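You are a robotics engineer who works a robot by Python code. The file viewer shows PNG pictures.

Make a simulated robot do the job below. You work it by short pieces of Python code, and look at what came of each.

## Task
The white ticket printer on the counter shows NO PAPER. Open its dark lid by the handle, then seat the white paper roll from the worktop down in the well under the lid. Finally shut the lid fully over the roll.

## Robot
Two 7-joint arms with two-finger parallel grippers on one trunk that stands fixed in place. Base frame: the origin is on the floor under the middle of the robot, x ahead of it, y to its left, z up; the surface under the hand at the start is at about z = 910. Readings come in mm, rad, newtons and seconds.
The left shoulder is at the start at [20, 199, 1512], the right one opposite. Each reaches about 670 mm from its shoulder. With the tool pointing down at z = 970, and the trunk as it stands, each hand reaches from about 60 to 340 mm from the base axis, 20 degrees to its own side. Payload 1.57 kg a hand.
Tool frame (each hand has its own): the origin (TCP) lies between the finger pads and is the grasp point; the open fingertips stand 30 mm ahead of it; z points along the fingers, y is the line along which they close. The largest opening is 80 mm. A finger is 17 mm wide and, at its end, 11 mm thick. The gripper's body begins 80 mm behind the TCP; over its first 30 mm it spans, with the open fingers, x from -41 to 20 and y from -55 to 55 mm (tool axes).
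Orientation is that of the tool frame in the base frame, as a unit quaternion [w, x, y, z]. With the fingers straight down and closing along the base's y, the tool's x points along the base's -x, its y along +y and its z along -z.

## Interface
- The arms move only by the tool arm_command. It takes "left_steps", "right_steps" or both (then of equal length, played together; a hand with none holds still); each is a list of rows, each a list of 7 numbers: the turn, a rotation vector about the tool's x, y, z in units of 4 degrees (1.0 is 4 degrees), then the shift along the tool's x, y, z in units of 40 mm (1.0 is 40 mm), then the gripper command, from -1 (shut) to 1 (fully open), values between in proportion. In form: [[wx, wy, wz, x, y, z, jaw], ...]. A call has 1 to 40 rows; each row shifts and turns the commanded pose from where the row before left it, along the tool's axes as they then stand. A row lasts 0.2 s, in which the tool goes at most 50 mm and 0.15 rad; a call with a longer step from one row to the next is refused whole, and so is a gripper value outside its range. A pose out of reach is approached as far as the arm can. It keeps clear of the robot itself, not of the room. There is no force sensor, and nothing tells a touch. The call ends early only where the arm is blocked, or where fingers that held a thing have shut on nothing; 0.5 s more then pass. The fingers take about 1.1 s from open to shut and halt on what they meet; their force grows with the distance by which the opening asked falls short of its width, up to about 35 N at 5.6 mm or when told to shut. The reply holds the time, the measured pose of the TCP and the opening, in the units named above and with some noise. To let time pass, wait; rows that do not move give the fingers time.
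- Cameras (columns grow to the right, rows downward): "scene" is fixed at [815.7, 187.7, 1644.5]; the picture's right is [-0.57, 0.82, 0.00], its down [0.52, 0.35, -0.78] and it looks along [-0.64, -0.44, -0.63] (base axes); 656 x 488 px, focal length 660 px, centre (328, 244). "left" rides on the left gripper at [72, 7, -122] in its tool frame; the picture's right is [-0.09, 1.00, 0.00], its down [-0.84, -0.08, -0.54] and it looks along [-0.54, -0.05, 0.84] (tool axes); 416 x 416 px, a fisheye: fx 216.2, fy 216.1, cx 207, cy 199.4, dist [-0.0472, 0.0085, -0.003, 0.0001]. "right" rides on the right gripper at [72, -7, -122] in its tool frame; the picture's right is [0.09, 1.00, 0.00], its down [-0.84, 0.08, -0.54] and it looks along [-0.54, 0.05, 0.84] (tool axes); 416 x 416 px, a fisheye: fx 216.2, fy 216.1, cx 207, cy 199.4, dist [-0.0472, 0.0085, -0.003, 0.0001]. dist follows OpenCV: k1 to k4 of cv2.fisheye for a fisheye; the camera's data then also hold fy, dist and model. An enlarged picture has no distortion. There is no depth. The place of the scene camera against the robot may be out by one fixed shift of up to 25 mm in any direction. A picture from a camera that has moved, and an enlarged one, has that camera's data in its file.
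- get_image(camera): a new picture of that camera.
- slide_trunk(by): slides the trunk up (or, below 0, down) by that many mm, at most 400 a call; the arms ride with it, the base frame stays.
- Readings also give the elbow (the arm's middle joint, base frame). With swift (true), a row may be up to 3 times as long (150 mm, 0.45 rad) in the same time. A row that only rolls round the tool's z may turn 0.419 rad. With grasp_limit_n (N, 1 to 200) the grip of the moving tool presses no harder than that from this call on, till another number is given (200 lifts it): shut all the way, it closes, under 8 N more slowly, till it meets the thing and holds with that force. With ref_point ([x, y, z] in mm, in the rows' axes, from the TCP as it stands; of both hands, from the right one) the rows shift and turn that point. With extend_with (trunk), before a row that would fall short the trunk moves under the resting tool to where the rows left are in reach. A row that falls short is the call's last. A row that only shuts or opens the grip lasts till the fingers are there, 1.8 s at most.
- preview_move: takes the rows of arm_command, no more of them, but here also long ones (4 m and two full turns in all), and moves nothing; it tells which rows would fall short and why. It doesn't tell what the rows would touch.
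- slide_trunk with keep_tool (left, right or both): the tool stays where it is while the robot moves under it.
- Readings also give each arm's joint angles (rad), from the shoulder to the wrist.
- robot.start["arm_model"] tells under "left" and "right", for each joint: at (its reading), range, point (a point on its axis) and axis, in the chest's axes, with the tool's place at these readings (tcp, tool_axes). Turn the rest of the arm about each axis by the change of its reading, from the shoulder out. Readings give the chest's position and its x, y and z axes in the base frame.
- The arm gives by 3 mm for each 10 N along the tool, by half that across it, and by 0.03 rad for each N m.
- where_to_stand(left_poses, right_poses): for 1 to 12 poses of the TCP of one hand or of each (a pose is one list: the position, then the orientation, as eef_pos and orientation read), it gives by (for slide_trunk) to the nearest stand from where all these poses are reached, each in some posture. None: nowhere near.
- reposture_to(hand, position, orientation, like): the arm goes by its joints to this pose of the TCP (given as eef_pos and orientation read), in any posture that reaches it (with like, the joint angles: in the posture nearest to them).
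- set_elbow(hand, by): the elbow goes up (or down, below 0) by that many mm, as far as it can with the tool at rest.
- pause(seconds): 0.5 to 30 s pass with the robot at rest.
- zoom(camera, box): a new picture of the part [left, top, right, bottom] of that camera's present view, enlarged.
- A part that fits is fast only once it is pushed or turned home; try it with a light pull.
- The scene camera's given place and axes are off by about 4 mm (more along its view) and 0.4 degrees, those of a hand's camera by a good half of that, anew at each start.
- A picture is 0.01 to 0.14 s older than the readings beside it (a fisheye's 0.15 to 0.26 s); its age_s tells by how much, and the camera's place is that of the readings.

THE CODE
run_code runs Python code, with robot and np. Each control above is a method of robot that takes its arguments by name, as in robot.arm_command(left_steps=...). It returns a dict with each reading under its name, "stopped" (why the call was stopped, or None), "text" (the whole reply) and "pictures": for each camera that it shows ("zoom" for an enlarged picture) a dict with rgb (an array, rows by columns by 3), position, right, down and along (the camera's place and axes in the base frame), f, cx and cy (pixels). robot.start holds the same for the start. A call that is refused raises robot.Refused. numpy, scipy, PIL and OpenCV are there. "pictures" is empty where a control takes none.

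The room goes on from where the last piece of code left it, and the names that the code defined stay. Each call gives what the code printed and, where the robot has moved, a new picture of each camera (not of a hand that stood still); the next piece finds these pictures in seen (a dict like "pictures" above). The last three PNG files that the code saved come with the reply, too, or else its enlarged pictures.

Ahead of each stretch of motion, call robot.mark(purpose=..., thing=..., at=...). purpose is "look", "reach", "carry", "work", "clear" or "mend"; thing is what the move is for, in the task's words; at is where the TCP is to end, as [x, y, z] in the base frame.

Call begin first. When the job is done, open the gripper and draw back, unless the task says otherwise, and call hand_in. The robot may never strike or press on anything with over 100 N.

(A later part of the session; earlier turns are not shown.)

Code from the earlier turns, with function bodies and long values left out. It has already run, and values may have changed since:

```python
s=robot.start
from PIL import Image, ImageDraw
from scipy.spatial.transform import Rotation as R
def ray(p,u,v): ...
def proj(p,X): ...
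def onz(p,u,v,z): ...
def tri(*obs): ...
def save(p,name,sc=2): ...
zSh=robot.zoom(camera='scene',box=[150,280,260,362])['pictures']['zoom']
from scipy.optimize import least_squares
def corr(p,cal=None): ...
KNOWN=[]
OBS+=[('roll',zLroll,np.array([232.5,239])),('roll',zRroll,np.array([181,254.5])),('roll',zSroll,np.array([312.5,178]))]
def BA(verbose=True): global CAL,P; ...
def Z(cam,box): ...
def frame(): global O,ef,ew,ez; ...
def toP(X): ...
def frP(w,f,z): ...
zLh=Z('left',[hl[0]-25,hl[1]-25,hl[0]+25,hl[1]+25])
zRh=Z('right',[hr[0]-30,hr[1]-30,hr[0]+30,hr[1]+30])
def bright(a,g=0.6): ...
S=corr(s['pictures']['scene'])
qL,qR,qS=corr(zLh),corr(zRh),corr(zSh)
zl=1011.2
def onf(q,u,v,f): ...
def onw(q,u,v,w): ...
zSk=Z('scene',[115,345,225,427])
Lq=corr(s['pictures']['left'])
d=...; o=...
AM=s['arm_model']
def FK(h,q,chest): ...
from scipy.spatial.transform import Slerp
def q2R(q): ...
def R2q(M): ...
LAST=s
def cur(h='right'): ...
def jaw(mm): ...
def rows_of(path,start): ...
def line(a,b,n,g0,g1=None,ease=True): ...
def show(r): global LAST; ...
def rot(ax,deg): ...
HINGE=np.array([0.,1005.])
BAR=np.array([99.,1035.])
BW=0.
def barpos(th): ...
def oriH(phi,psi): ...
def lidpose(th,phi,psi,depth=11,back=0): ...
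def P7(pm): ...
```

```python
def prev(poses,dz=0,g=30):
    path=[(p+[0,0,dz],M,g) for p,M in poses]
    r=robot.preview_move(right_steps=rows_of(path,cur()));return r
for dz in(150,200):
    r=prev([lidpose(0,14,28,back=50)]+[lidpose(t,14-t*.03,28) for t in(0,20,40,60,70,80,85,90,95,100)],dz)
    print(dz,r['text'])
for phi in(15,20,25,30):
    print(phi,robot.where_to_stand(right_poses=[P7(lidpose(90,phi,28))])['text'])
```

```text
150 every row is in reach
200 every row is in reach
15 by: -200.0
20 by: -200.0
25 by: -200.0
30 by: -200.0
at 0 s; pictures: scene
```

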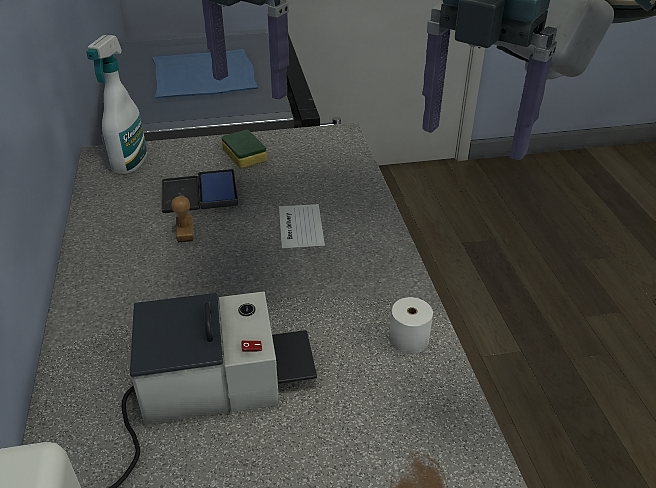

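```python
RC=np.array([P['roll'][0],P['roll'][1],939.])
for dz in(170,200):
  for phi,psi in((0,0),(0,15),(0,25)):
    M=oriH(phi,psi)
    g=RC-M[:,2]*20;w=frP(0,57,948)-M[:,2]*20
    up=np.array([0,0,130.])
    r=prev([lidpose(0,14,28,back=50),lidpose(90,12,28),(g+up,M),(g,M),(g+up,M),(w+up,M),(w,M)],dz)
    print(dz,phi,psi,r['text'])
  for phi in(0,10,20):
    M=rot(ew,-phi)@rot(ez,-90)@oriH(0,0)
    for yaw in(0,-45):
        Mg=rot(ez,yaw)@M
        g=RC-Mg[:,2]*20;w=frP(0,57,948)-M[:,2]*20
        r=prev([lidpose(0,14,28,back=50),lidpose(90,12,28),(g+up,Mg),(g,Mg),(g+up,Mg),(w+up,M),(w,M)],dz)
        print(dz,'side',phi,yaw,r['text'])
```

```text
170 0 0 right hand would fall short: row 3, 5, 7 (row 3: the arm would meet the robot's body; short by 12.0 mm and 0.017 rad; the last pose is in reach with the trunk moved by -50.0 mm; with extend_with the robot looks for a place from which the rows are in reach)
170 0 15 right hand would fall short: row 3, 4, 5, 6 (row 3: joint 4 at its end (1 is at the shoulder); short by 86.0 mm and 0.07 rad; another posture of the arm reaches the last pose; with extend_with the robot looks for a place from which the rows are in reach)
170 0 25 right hand would fall short: row 3, 4, 5, 6 (row 3: joint 4 at its end (1 is at the shoulder); short by 113.0 mm and 0.052 rad; another posture of the arm reaches the last pose; with extend_with the robot looks for a place from which the rows are in reach)
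170 side 0 0 right hand would fall short: row 3, 4, 5, 6, 7 (row 3: the arm would meet the robot's body; short by 75.0 mm and 0.297 rad; the last pose is in reach with the trunk moved by -50.0 mm; with extend_with the robot looks for a place from which the rows are in reach)
170 side 0 -45 right hand would fall short: row 3, 4, 5, 7 (row 3: the arm would meet the robot's body; short by 41.0 mm and 0.227 rad; the last pose is in reach with the trunk moved by -50.0 mm; with extend_with the robot looks for a place from which the rows are in reach)
170 side 10 0 right hand would fall short: row 3, 4, 5, 6 (row 3: the arm would meet the robot's body; short by 92.0 mm and 0.349 rad; another posture of the arm reaches the last pose; with extend_with the robot looks for a place from which the rows are in reach)
170 side 10 -45 right hand would fall short: row 3, 4, 5, 6 (row 3: the arm would meet the robot's body; short by 72.0 mm and 0.419 rad; another posture of the arm reaches the last pose; with extend_with the robot looks for a place from which the rows are in reach)
170 side 20 0 right hand would fall short: row 3, 4, 5, 6 (row 3: the arm would meet the robot's body; short by 99.0 mm and 0.384 rad; another posture of the arm reaches the last pose; with extend_with the robot looks for a place from which the rows are in reach)
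170 side 20 -45 right hand would fall short: row 3, 4, 5, 6 (row 3: joint 6, 7 at its end (1 is at the shoulder); short by 67.0 mm and 0.384 rad; another posture of the arm reaches the last pose; with extend_with the robot looks for a place from which the rows are in reach)
200 0 0 right hand would fall short: row 3, 4, 5 (row 3: the arm would meet the robot's body; short by 22.0 mm and 0.035 rad; another posture of the arm reaches the last pose; with extend_with the robot looks for a place from which the rows are in reach)
200 0 15 right hand would fall short: row 3, 4, 5, 6 (row 3: joint 4 at its end (1 is at the shoulder); short by 93.0 mm and 0.07 rad; another posture of the arm reaches the last pose; with extend_with the robot looks for a place from which the rows are in reach)
200 0 25 right hand would fall short: row 3, 4, 5, 6 (row 3: joint 4 at its end (1 is at the shoulder); short by 122.0 mm and 0.07 rad; another posture of the arm reaches the last pose; with extend_with the robot looks for a place from which the rows are in reach)
200 side 0 0 right hand would fall short: row 3, 4, 5 (row 3: the arm would meet the robot's body; short by 53.0 mm and 0.209 rad; another posture of the arm reaches the last pose; with extend_with the robot looks for a place from which the rows are in reach)
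200 side 0 -45 right hand would fall short: row 3, 4, 5 (row 3: joint 6, 7 at its end (1 is at the shoulder); short by 38.0 mm and 0.227 rad; another posture of the arm reaches the last pose; with extend_with the robot looks for a place from which the rows are in reach)
200 side 10 0 right hand would fall short: row 3, 4, 5, 6 (row 3: the arm would meet the robot's body; short by 88.0 mm and 0.349 rad; another posture of the arm reaches the last pose; with extend_with the robot looks for a place from which the rows are in reach)
200 side 10 -45 right hand would fall short: row 3, 4, 5, 6 (row 3: joint 6, 7 at its end (1 is at the shoulder); short by 54.0 mm and 0.297 rad; another posture of the arm reaches the last pose; with extend_with the robot looks for a place from which the rows are in reach)
200 side 20 0 right hand would fall short: row 3, 4, 5, 6 (row 3: the arm would meet the robot's body; short by 104.0 mm and 0.401 rad; another posture of the arm reaches the last pose; with extend_with the robot looks for a place from which the rows are in reach)
200 side 20 -45 right hand would fall short: row 3, 4, 5, 6 (row 3: the arm would meet the robot's body; short by 98.0 mm and 0.559 rad; another posture of the arm reaches the last pose; with extend_with the robot looks for a place from which the rows are in reach)
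at 0 s; pictures: scene
```

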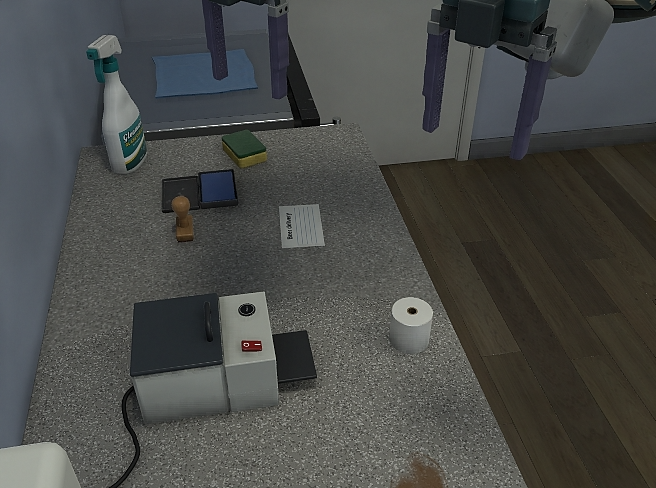

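```python
pre=lidpose(0,14,28,back=45)
robot.mark(purpose='reach',thing='lid handle',at=[float(v) for v in lidpose(0,14,28)[0]])
show(robot.slide_trunk(by=-180))
path=line(cur(),pre,9,80,30)
rows=rows_of(path,cur());print(np.abs(np.array(rows)).max(0))
print(robot.preview_move(right_steps=rows)['text'])
show(robot.arm_command(right_steps=rows))
print(pre[0],R2q(pre[1]))
```

```text
stopped None t 2.7
  right_eef_pos [281.1, -295.4, 1146.4]
  right_orientation [-0.001, 0.0, 1.0, -0.001]
  right_finger_gap 80.0
  right_joint angles [0.761, 1.138, -0.473, 2.075, 1.443, -2.007, 0.731]
  right_elbow [114.9, -412.4, 1266.4]
  left_eef_pos [294.7, -2.4, 1175.3]
  chest position [0.6, -0.8, 1331.7]
[0.072 1.11  1.629 0.315 0.135 0.29  0.861]
every row is in reach
stopped None t 4.9
  right_eef_pos [385.9, -292.1, 1090.0]
  right_orientation [0.268, -0.395, 0.879, -0.016]
  right_finger_gap 30.4
  right_joint angles [0.548, 1.265, -0.632, 1.95, 1.199, -1.075, -0.274]
  right_elbow [82.8, -422.9, 1267.4]
  left_eef_pos [294.8, -2.3, 1174.8]
  chest position [0.6, -0.8, 1331.2]
[ 387.096 -290.406 1089.83 ] [np.float64(0.26705867506839415), np.float64(-0.39408699056642893), np.float64(0.879235794201216), np.float64(-0.017875293909924417)]
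at 5 s; pictures: scene, right, left
```

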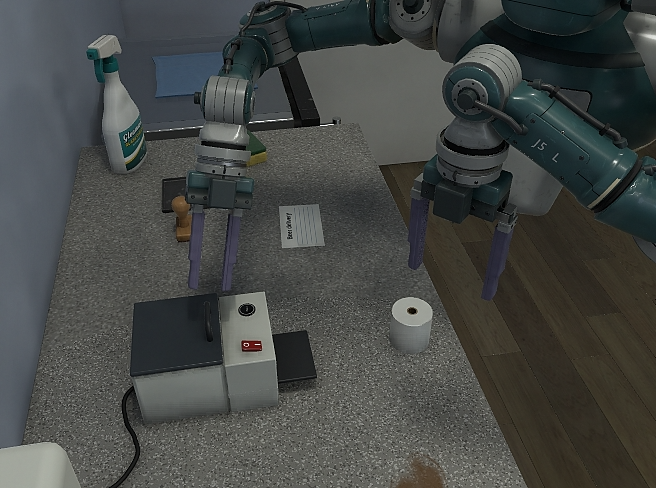

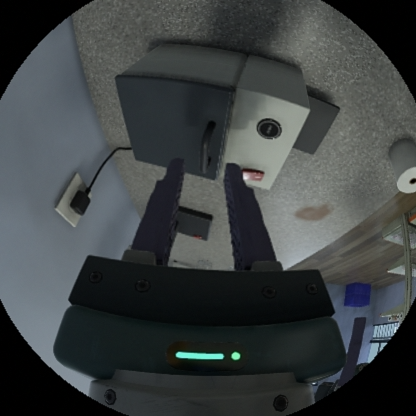

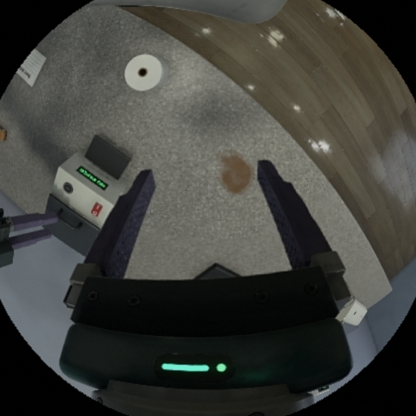

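```python
def overlay(p,Xs,name,sc=2,g=.7,lines=()):
    q=corr(p);im=Image.fromarray(bright(p['rgb'],g));im=im.resize((im.width*sc,im.height*sc),Image.LANCZOS);d=ImageDraw.Draw(im)
    for X in Xs:
        u,v=proj(q,X)*sc;d.ellipse([u-2,v-2,u+2,v+2],fill=(255,0,0))
    for L in lines:
        d.line([tuple(proj(q,X)*sc) for X in L],fill=(255,255,0))
    im.save(name)
def tips(h='right'):
    p,M=cur(h);g=LAST[h+'_finger_gap']/2
    return [p+M@[a,b*g,30] for a in(-8.5,8.5) for b in(-1,1)]
zR2=Z('right',[110,40,315,245]);zL2=Z('left',[25,150,125,250]);zS2=Z('scene',[150,260,290,364])
Xs=list(P.values())+[frP(w,99,1035) for w in(-12,0,12)]+[frP(w,99,1011) for w in(-25,25)]+tips()
overlay(zR2,Xs,'a.png',3);overlay(zL2,Xs,'b.png',3);overlay(zS2,Xs,'c.png')
```

```text
at 5 s; pictures: a.png, b.png, c.png
```

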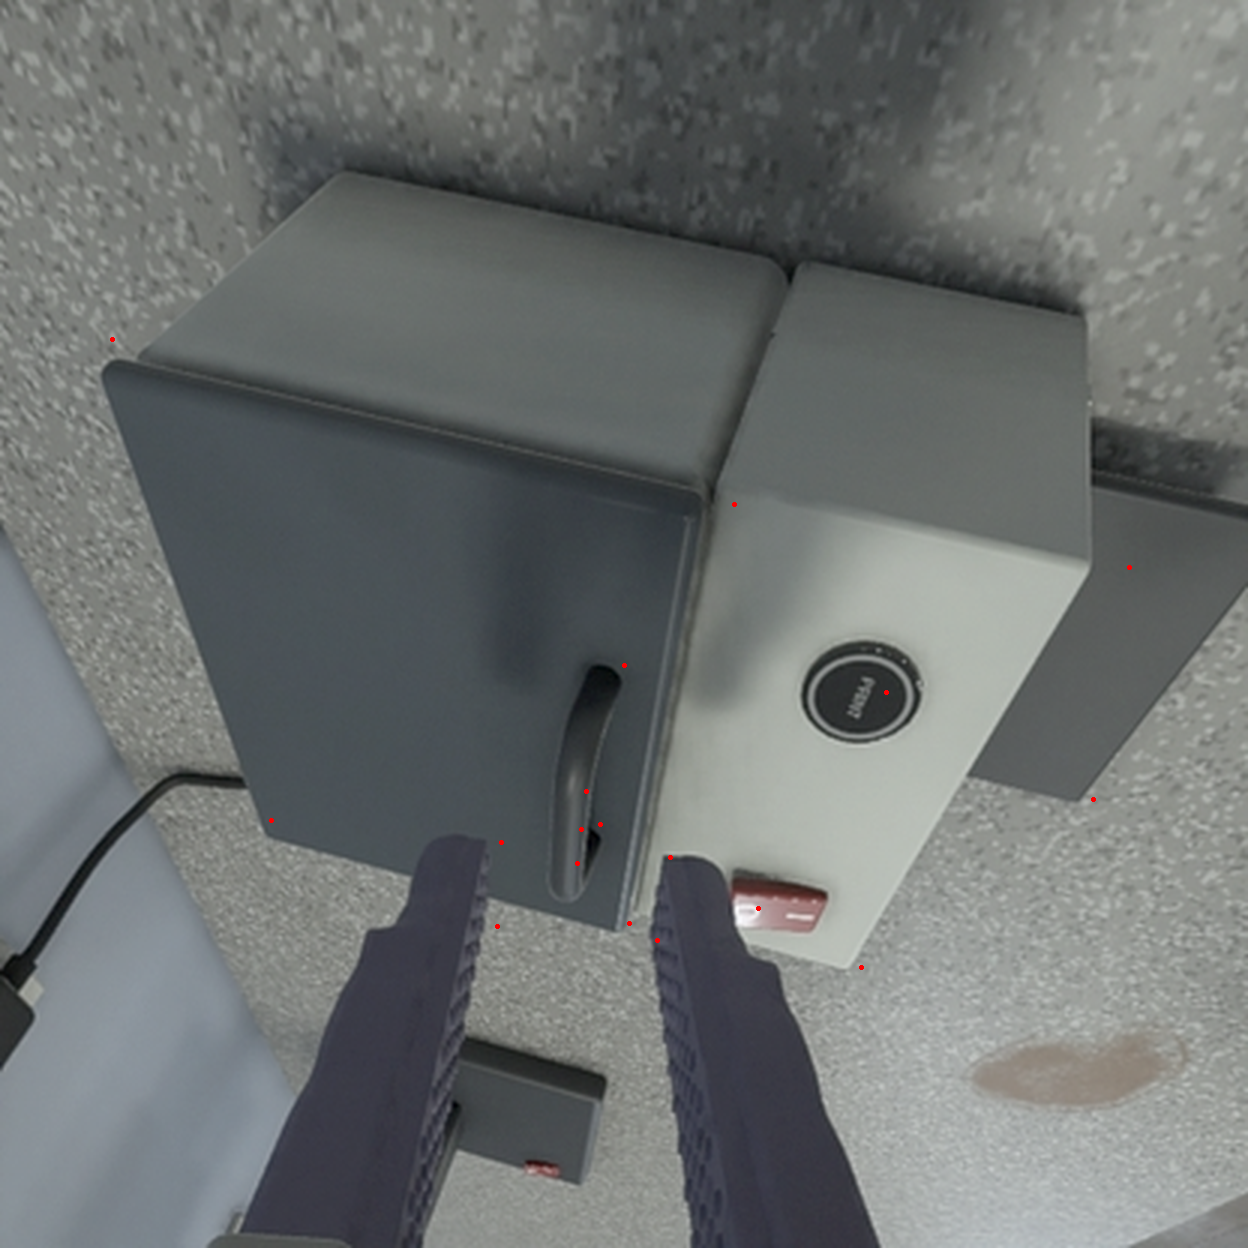

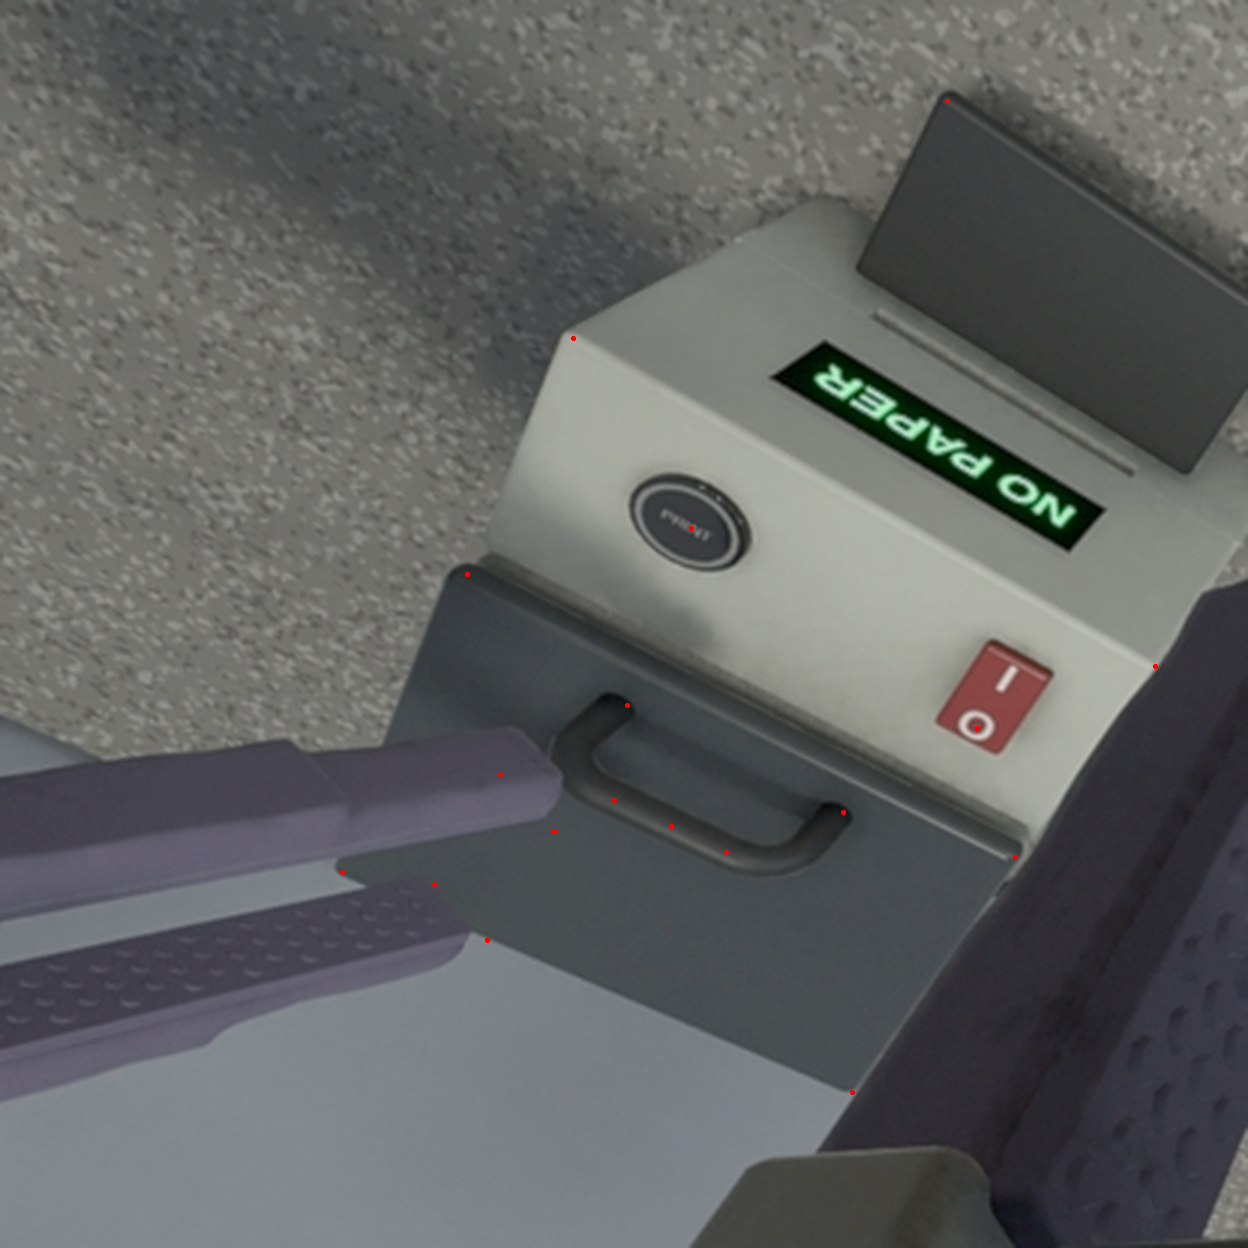

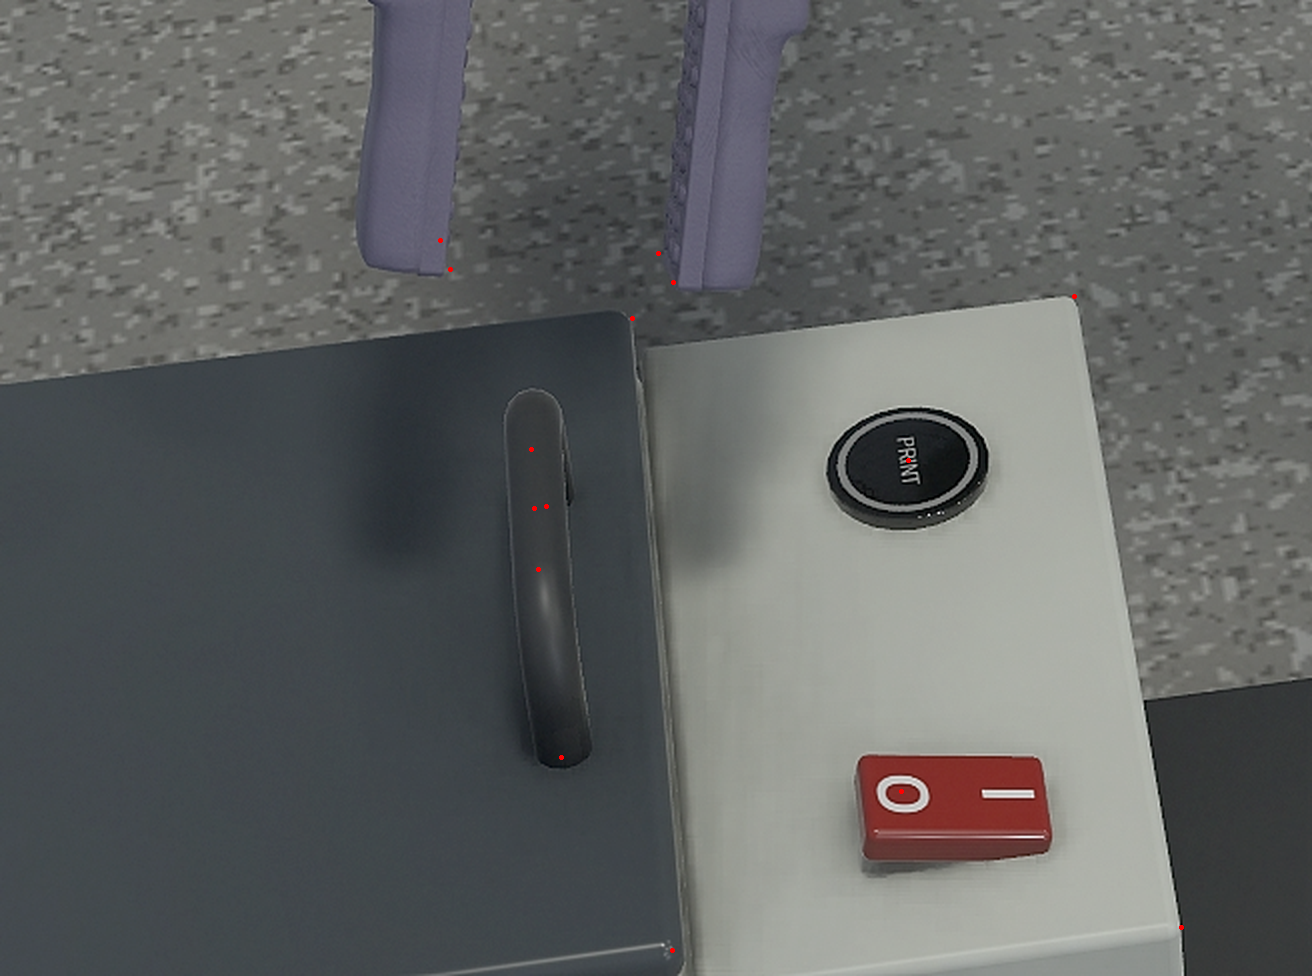

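```python
for k,uv in dict(lid_bp=(107,370),lid_fp=(700,503),lid_bs=(266,835),lid_fs=(622,930),body_fp=(1090,568),body_fs=(851,968),print=(860,697),O=(746,912),tray_s=(1080,800),hp=(600,683)).items(): OBS.append((k,zR2,np.array(uv)/3))
for k,uv in dict(body_fp=(568,333),body_fs=(1157,667),print=(686,526),O=(976,725),lid_fp=(461,571),lid_fs=(1020,855),lid_bp=(336,867),tray_p=(946,98),hp=(614,707),hs=(834,816)).items(): OBS.append((k,zL2,np.array(uv)/3))
OBS+=[('hp',zLh,np.array([180,177.])),('hs',zLh,np.array([299.5,251])),('hp',zRh,np.array([158,150.])),('hs',zRh,np.array([254,256.5])),('hs',zSh,np.array([358.5,356]))]
p,M=cur();g=LAST['right_finger_gap']/2+.7
KNOWN+=[(p+M@[8.5,-g,30],zR2,np.array([486,841])/3),(p+M@[8.5,g,30],zR2,np.array([662,857])/3),
(p+M@[8.5,-g,30],zL2,np.array([417,878])/3),(p+M@[-8.5,-g,30],zL2,np.array([470,930])/3),
(p+M@[-8.5,-g,30],zS2,np.array([444,275])/2),(p+M@[-8.5,g,30],zS2,np.array([678,288])/2)]
BA();frame();print(ew,ef,O)
for k in P: print(k,toP(P[k]).round(1))
for f in(98,99,100):
    print(f,onf(corr(zLh),215,237,f),onf(corr(zRh),205.5,235,f),onf(corr(zL2),664/3,827/3,f))
print(onw(corr(zS2),539/2,505/2,0),onw(corr(zR2),570/3,830/3,0))
print('TCP',toP(cur()[0]))
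```

```text
rms 0.7864630087603318
scene [ -3.363  11.811 -20.428  -0.022   0.066  -0.034] [2.772 2.408 1.929 0.17  0.196 0.113]
left [ 1.029  1.526  0.66   0.34  -0.058 -0.104] [1.296 1.279 0.983 0.12  0.119 0.142]
right [ 3.892  1.799 -2.859 -0.343 -0.302 -0.056] [0.938 0.932 1.147 0.123 0.134 0.166]
O [ 415.6 -216.9 1012.3] [0.7 0.7 0.9]
body_fp [ 317.3 -266.5 1003.4] [0.7 0.9 1. ]
body_fs [ 407.7 -174.7 1003.7] [0.7 0.7 0.9]
hp [ 401.7 -295.3 1014.9] [0.9 0.8 1. ]
hs [ 437.1 -259.8 1014.6] [0.8 0.8 1. ]
lid_bp [ 443.9 -392.3 1012.7] [0.9 1.  1. ]
lid_bs [ 534.7 -302.3 1013. ] [0.9 0.9 1. ]
lid_fp [ 365.1 -312.8 1011.5] [0.7 0.9 1. ]
lid_fs [ 454.9 -222.8 1012.7] [0.7 0.8 0.9]
print [ 361.1 -262.3 1006.4] [0.7 0.8 0.9]
roll [200.2 -87.4 970. ] [0.9 1.  1.6]
tray_p [ 291.9 -212.1  934.2] [0.7 0.9 1.2]
tray_s [ 354.1 -150.1  934. ] [0.7 0.8 1.1]
[0.707 0.708 0.   ] [-0.708  0.707  0.   ] [ 489.296 -347.316    0.   ]
O [  40.2  144.3 1012.3]
body_fp [ -64.3  178.8 1003.4]
body_fs [  64.5  179.7 1003.7]
hp [ -25.2   98.7 1014.9]
hs [  25.    98.7 1014.6]
lid_bp [ -63.9    0.3 1012.7]
lid_bs [  63.9   -0.3 1013. ]
lid_fp [ -63.3  112.3 1011.5]
lid_fs [  63.8  112.3 1012.7]
print [ -30.4  150.8 1006.4]
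roll [-20.4 388.2 970. ]
tray_p [-43.8 235.2 934.2]
tray_s [ 44.  235.1 934. ]
98 [  -0.685   98.    1035.404] [   0.203   98.    1034.718] [  -0.178   98.    1036.467]
99 [  -0.493   99.    1036.707] [  -1.014   99.    1037.774] [   0.009   99.    1037.231]
100 [  -0.301  100.    1038.011] [  -2.231  100.    1040.83 ] [   0.197  100.    1037.995]
[  -0.      99.277 1036.85 ] [  -0.      98.777 1034.591]
TCP [ -33.999  112.176 1090.   ]
at 5 s; pictures: none, as the robot has not moved
```

```python
BAR=np.array([98.9,1036.3]);HINGE=np.array([0.,1006.])
G=lidpose(0,14,28,depth=10.5)
robot.mark(purpose='reach',thing='lid handle',at=[float(v) for v in G[0]])
path=line(cur(),G,5,24,24)+[(G[0],G[1],0)]
show(robot.arm_command(right_steps=rows_of(path,cur()),grasp_limit_n=12))
print(G[0])
zR3=Z('right',[140,90,280,230]);zL3=Z('left',[25,160,125,260]);zS3=Z('scene',[100,230,320,394])
save({'rgb':bright(zR3['rgb'],.7)},'a.png');save({'rgb':bright(zL3['rgb'],.7)},'b.png');overlay(zS3,list(P.values()),'c.png')
```

```text
stopped None t 8.0
  right_eef_pos [409.8, -280.6, 1052.9]
  right_orientation [0.268, -0.396, 0.878, -0.018]
  right_finger_gap 7.5
  right_joint angles [0.565, 1.101, -0.695, 1.805, 1.08, -1.054, -0.314]
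  right_elbow [102.0, -404.5, 1236.1]
  left_eef_pos [296.2, -1.9, 1173.7]
  chest position [0.6, -0.8, 1331.2]
[ 409.903 -280.96  1053.006]
at 8 s; pictures: scene, right, a.png, b.png, c.png
```

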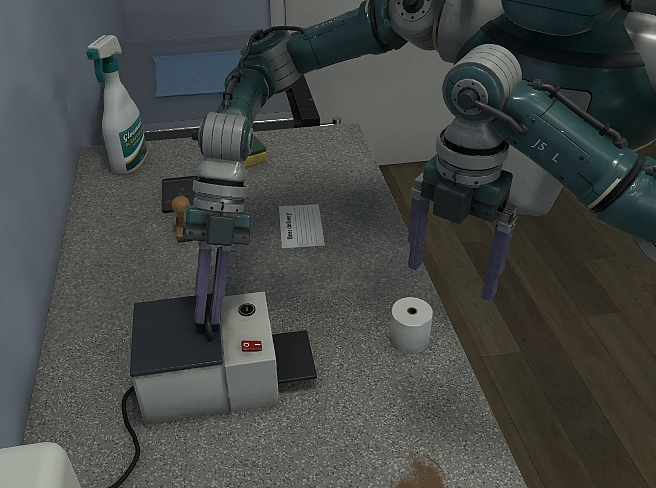

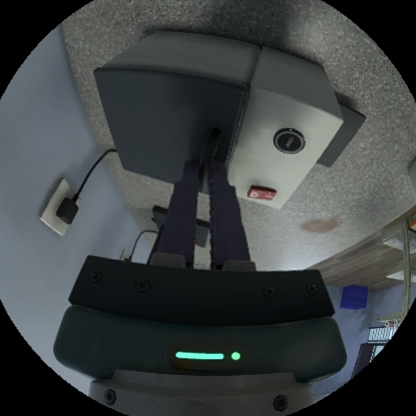

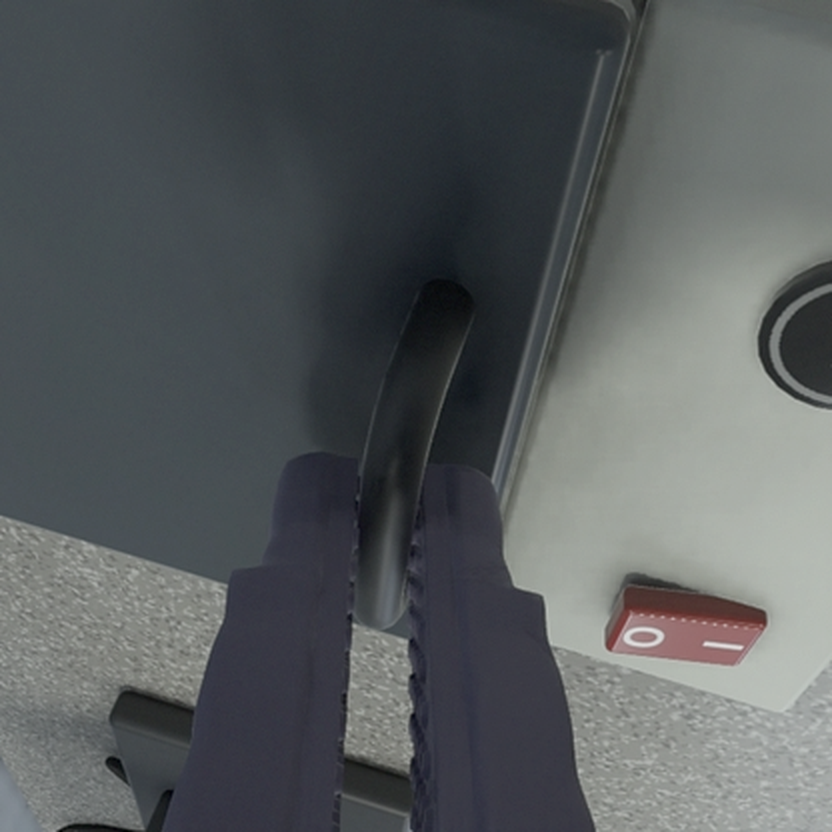

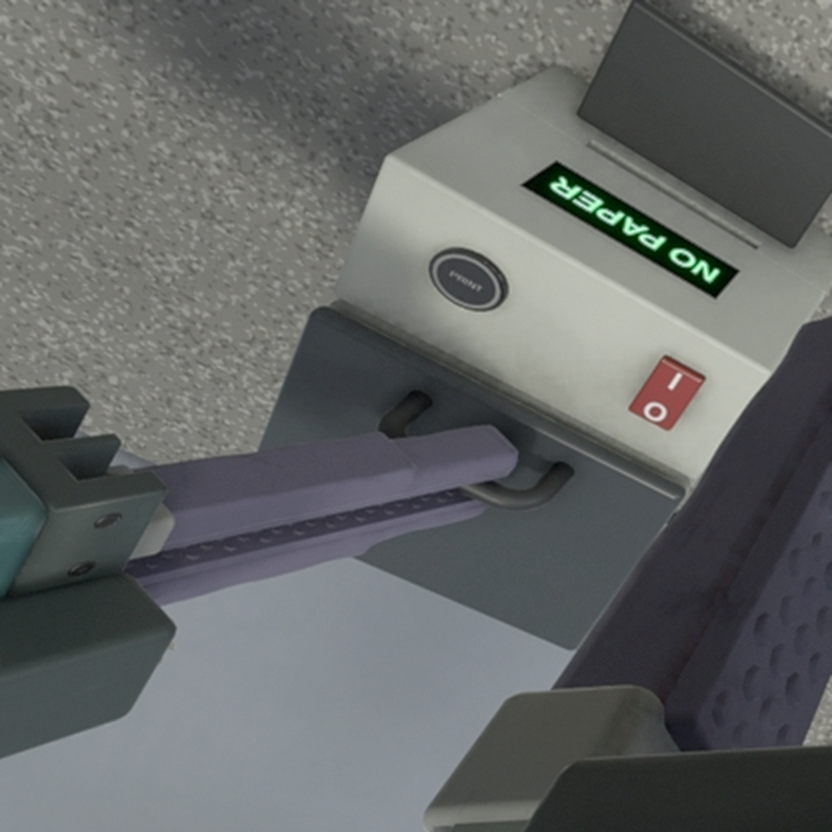

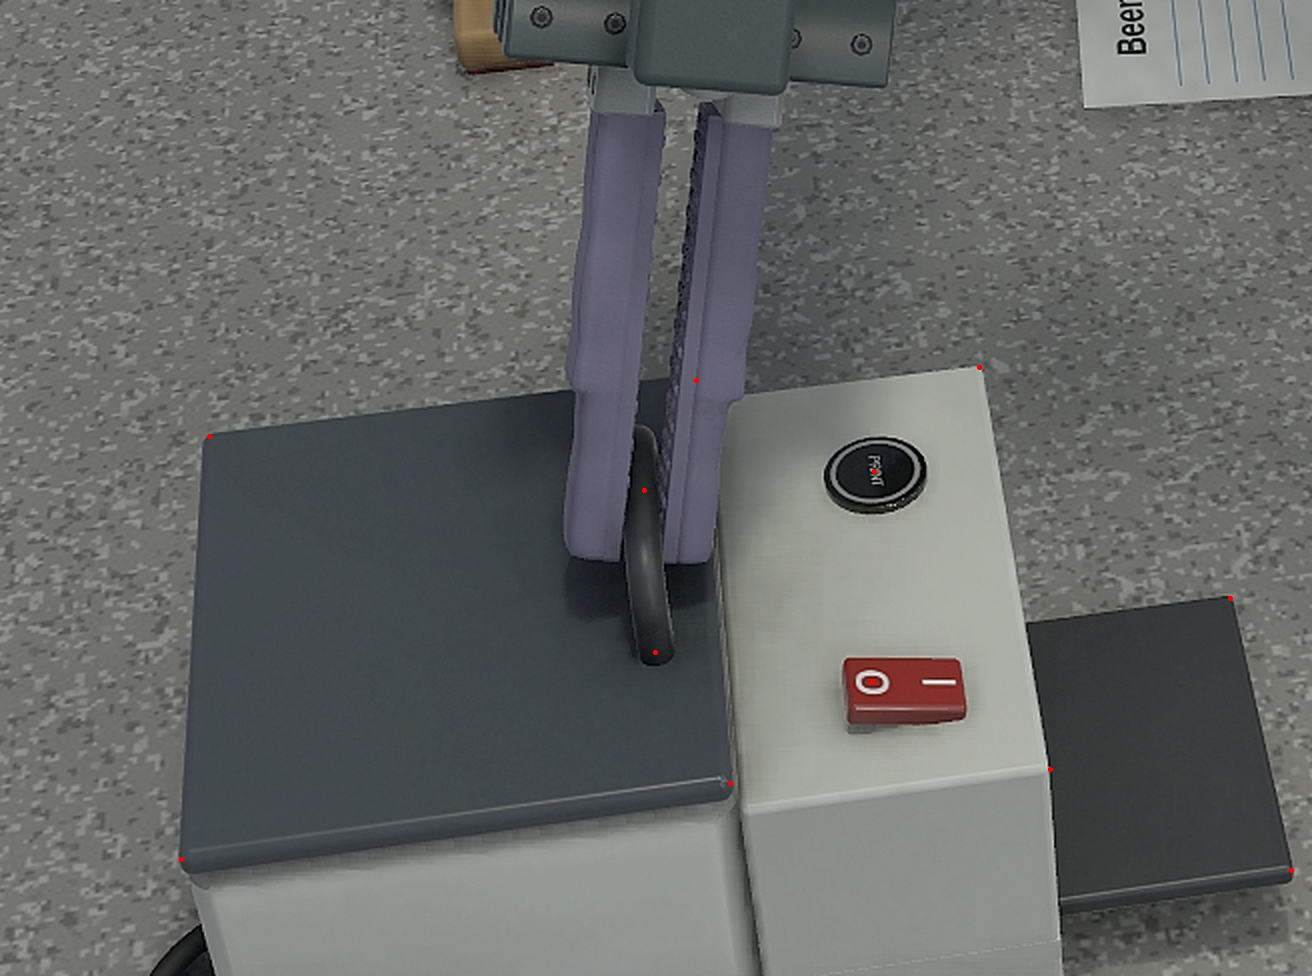

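```python
robot.mark(purpose='work',thing='dark lid',at=[float(v) for v in lidpose(95,12,28,10.5)[0]])
ths=[2,6,12,19,26,33,40,46,50]
path=[(*lidpose(t,14,28,10.5),0) for t in ths]
show(robot.arm_command(right_steps=rows_of(path,G)))
CMD=path[-1][:2];print(CMD[0],toP(cur()[0])-toP(CMD[0]))
def lidbox(th,hinge=None):
    h=HINGE if hinge is None else np.array(hinge);c,s_=np.cos(np.radians(th)),np.sin(np.radians(th));L=[]
    for w in(-64,64):
        l=[]
        for f,z_ in((-0.5,1005),(113,1005),(113,1013.5),(-0.5,1013.5),(-0.5,1005)):
            d=np.array([f,z_])-h;l.append(frP(w,h[0]+c*d[0]-s_*d[1],h[1]+s_*d[0]+c*d[1]))
        L.append(l)
    return L
zS4=Z('scene',[80,230,300,394]);zL4=Z('left',[15,160,135,280]);zR4=Z('right',[100,50,320,270])
for p,n in((zS4,'a.png'),(zL4,'b.png'),(zR4,'c.png')): overlay(p,[P['print'],P['O'],barpos(50)],n,lines=lidbox(50))
```

```text
stopped None t 10.2
  right_eef_pos [449.2, -320.8, 1122.5]
  right_orientation [0.271, -0.401, 0.875, -0.016]
  right_finger_gap 7.6
  right_joint angles [0.84, 1.04, -0.637, 1.534, 1.257, -1.271, -0.581]
  right_elbow [133.4, -397.0, 1255.0]
  left_eef_pos [295.7, -2.1, 1173.4]
  chest position [0.4, -0.9, 1331.2]
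[ 451.322 -322.328 1117.944] [-0.419  2.582  4.556]
at 10 s; pictures: scene, right, a.png, b.png, c.png
```

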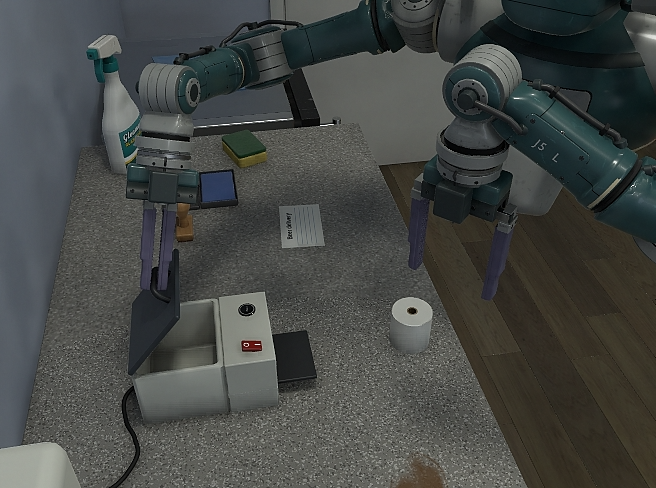

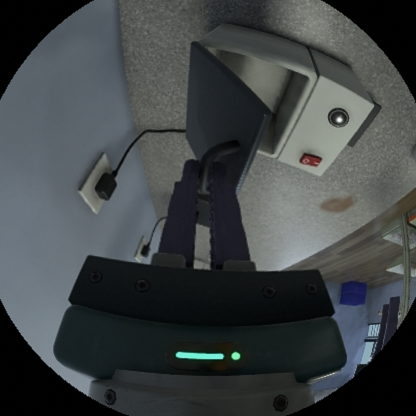

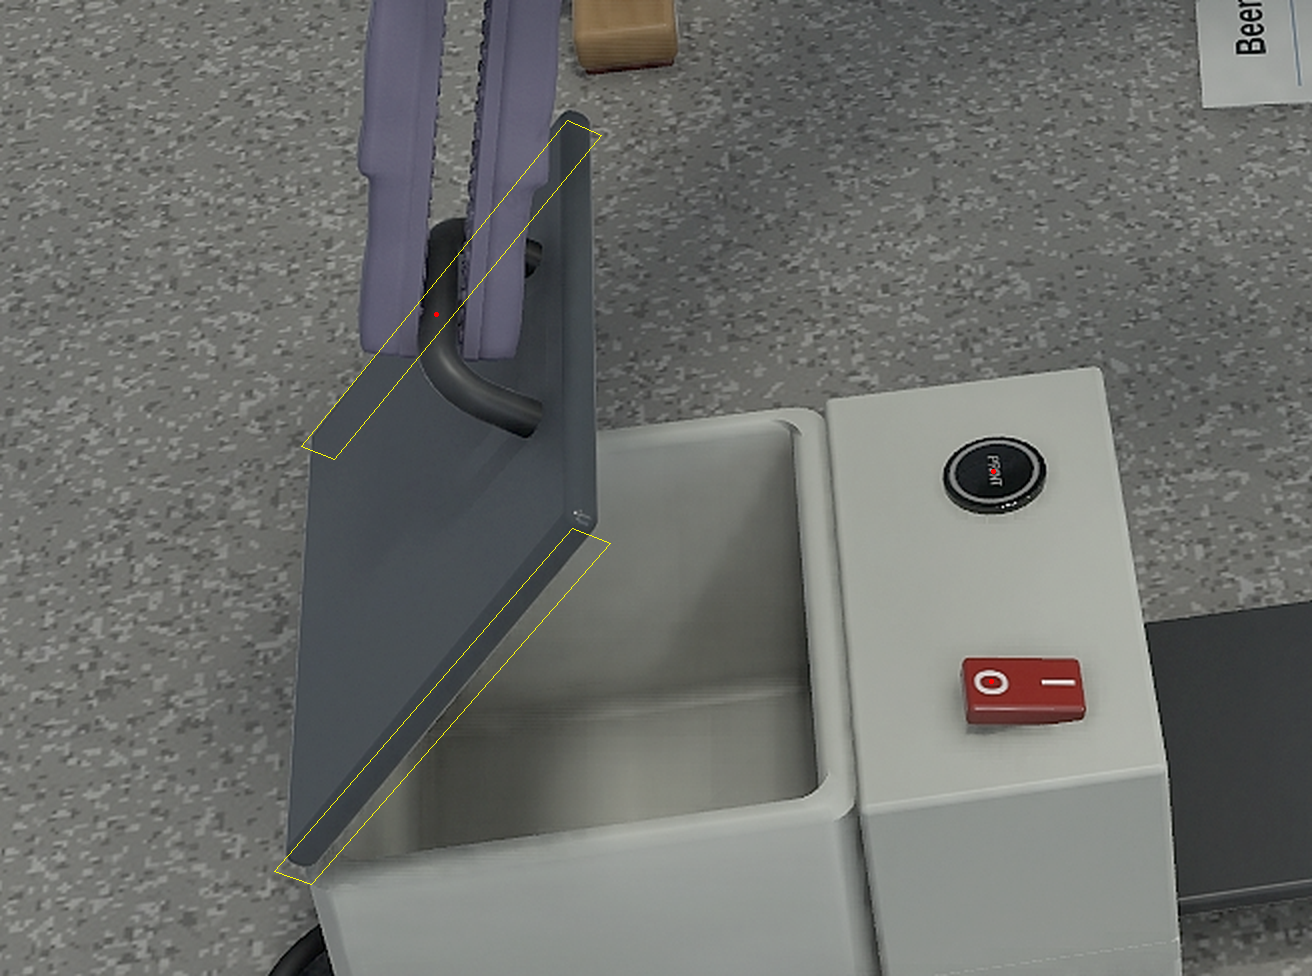

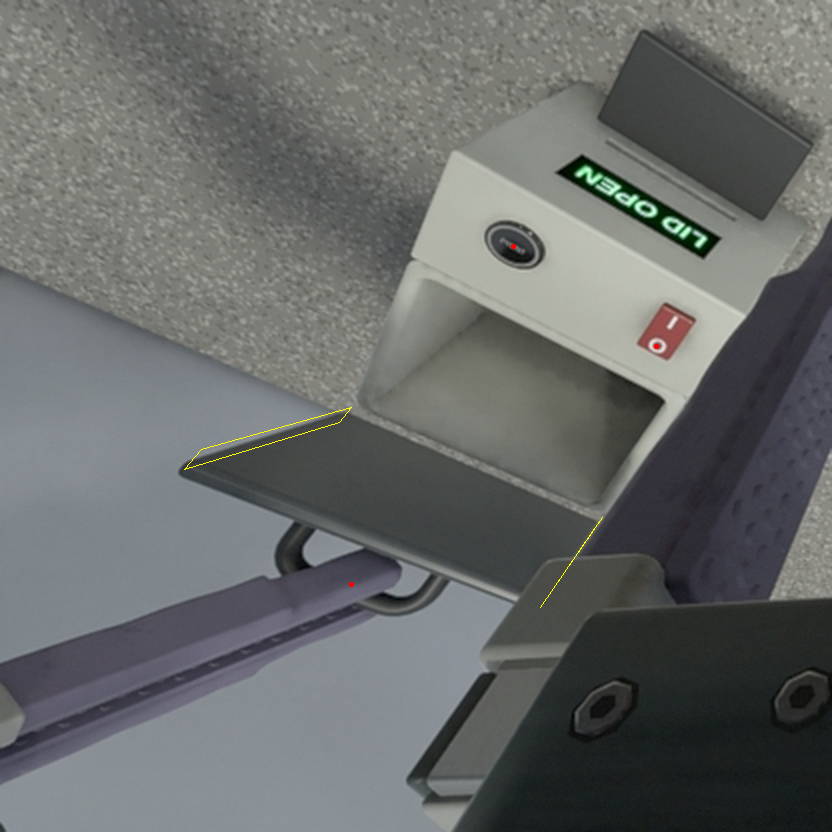

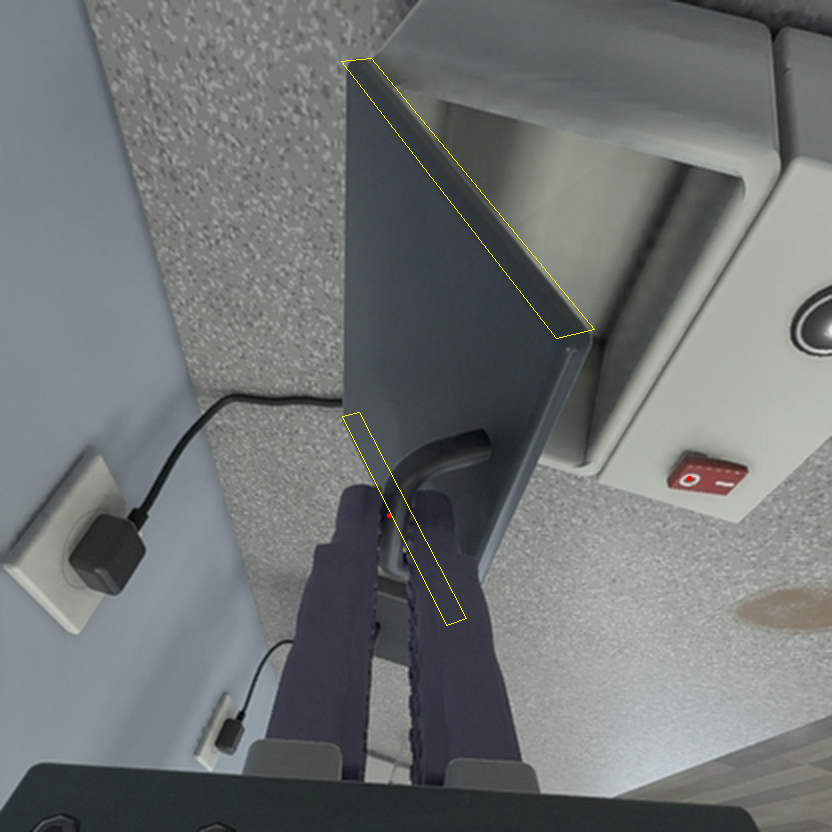

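```python
a0=onw(corr(zS3),724/2,781/2,62.5);a1=onw(corr(zS4),577/2,513/2,62.5)
b0=onw(corr(zS3),657/2,652/2,25);b1=onw(corr(zS4),533/2,418/2,25)
c0=onw(corr(zS3),192/2,862/2,62);c1=onw(corr(zS4),300/2,855/2,62)
print(a0,a1,b0,b1,c0,c1)
X,e=tri((corr(zS4),535/2,257/2),(corr(zR4),485/2,446/2));print('hp',toP(X),e,toP(P['hp']))
d0=toP(P['hp']);d1=toP(X)
X,e=tri((corr(zS4),573/2,122/2),(corr(zR4),577/2,341/2),(corr(zL4),188/2,468/2));print('fp',toP(X),e)
A0=np.array([a0,b0,c0,d0])[:,1:];A1=np.array([a1,b1,c1,d1])[:,1:]
def rr(x):
    c,s_=np.cos(x[2]),np.sin(x[2]);return (((A0-x[:2])@np.array([[c,s_],[-s_,c]])+x[:2])-A1).ravel()
o=least_squares(rr,[0,1006,.87]);print(o.x[:2],np.degrees(o.x[2]),o.fun)
p,M=cur();print('bar by tool',toP(p+M[:,2]*19.5))
```

```text
[  62.5    111.056 1012.243] [  62.5     68.048 1099.906] [  25.      99.08  1014.561] [  25.      58.46  1091.953] [  62.       1.016 1009.689] [  62.      -0.736 1012.291]
hp [ -26.112   59.563 1091.3  ] [0.7, 0.7] [ -25.161   98.729 1014.92 ]
fp [ -63.512   69.132 1097.2  ] [1.2, 1.6, 0.6]
[  -3.095 1010.185] 50.28320871509267 [ 0.217 -0.599  0.368 -0.377  0.651  0.74  -1.235  0.236]
bar by tool [  -0.25    42.997 1105.874]
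at 10 s; pictures: none, as the robot has not moved
```

```python
HINGE=np.array([-2.5,1010.7])
ths=[54,60,67,74,81,87,92,94.5]
path=[(*lidpose(t,14-4.5*(t-50)/44.5,28,10.0),0) for t in ths]
rows=rows_of(path,CMD)
t=robot.preview_move(right_steps=rows)['text'];print(t)
if 'every row' in t:
    robot.mark(purpose='work',thing='dark lid',at=[float(v) for v in path[-1][0]])
    show(robot.arm_command(right_steps=rows))
    CMD=path[-1][:2];print(CMD[0],toP(cur()[0])-toP(CMD[0]))
    zS5=Z('scene',[50,210,300,397]);zL5=Z('left',[15,160,135,280]);zR5=Z('right',[130,50,350,270])
    for p,n in((zS5,'a.png'),(zL5,'b.png'),(zR5,'c.png')): overlay(p,[P['print'],P['O'],barpos(94.5)],n,lines=lidbox(94.5))
```

```text
every row is in reach
stopped None t 12.1
  right_eef_pos [504.5, -376.7, 1130.2]
  right_orientation [0.256, -0.39, 0.884, 0.017]
  right_finger_gap 7.7
  right_joint angles [1.241, 0.738, -0.679, 0.654, 1.239, -1.36, -1.098]
  right_elbow [202.7, -346.7, 1288.1]
  left_eef_pos [295.6, -2.0, 1173.6]
  chest position [0.4, -0.9, 1331.2]
[ 506.054 -377.323 1127.196] [-0.657  1.54   3.004]
at 12 s; pictures: scene, right, a.png, b.png, c.png
```

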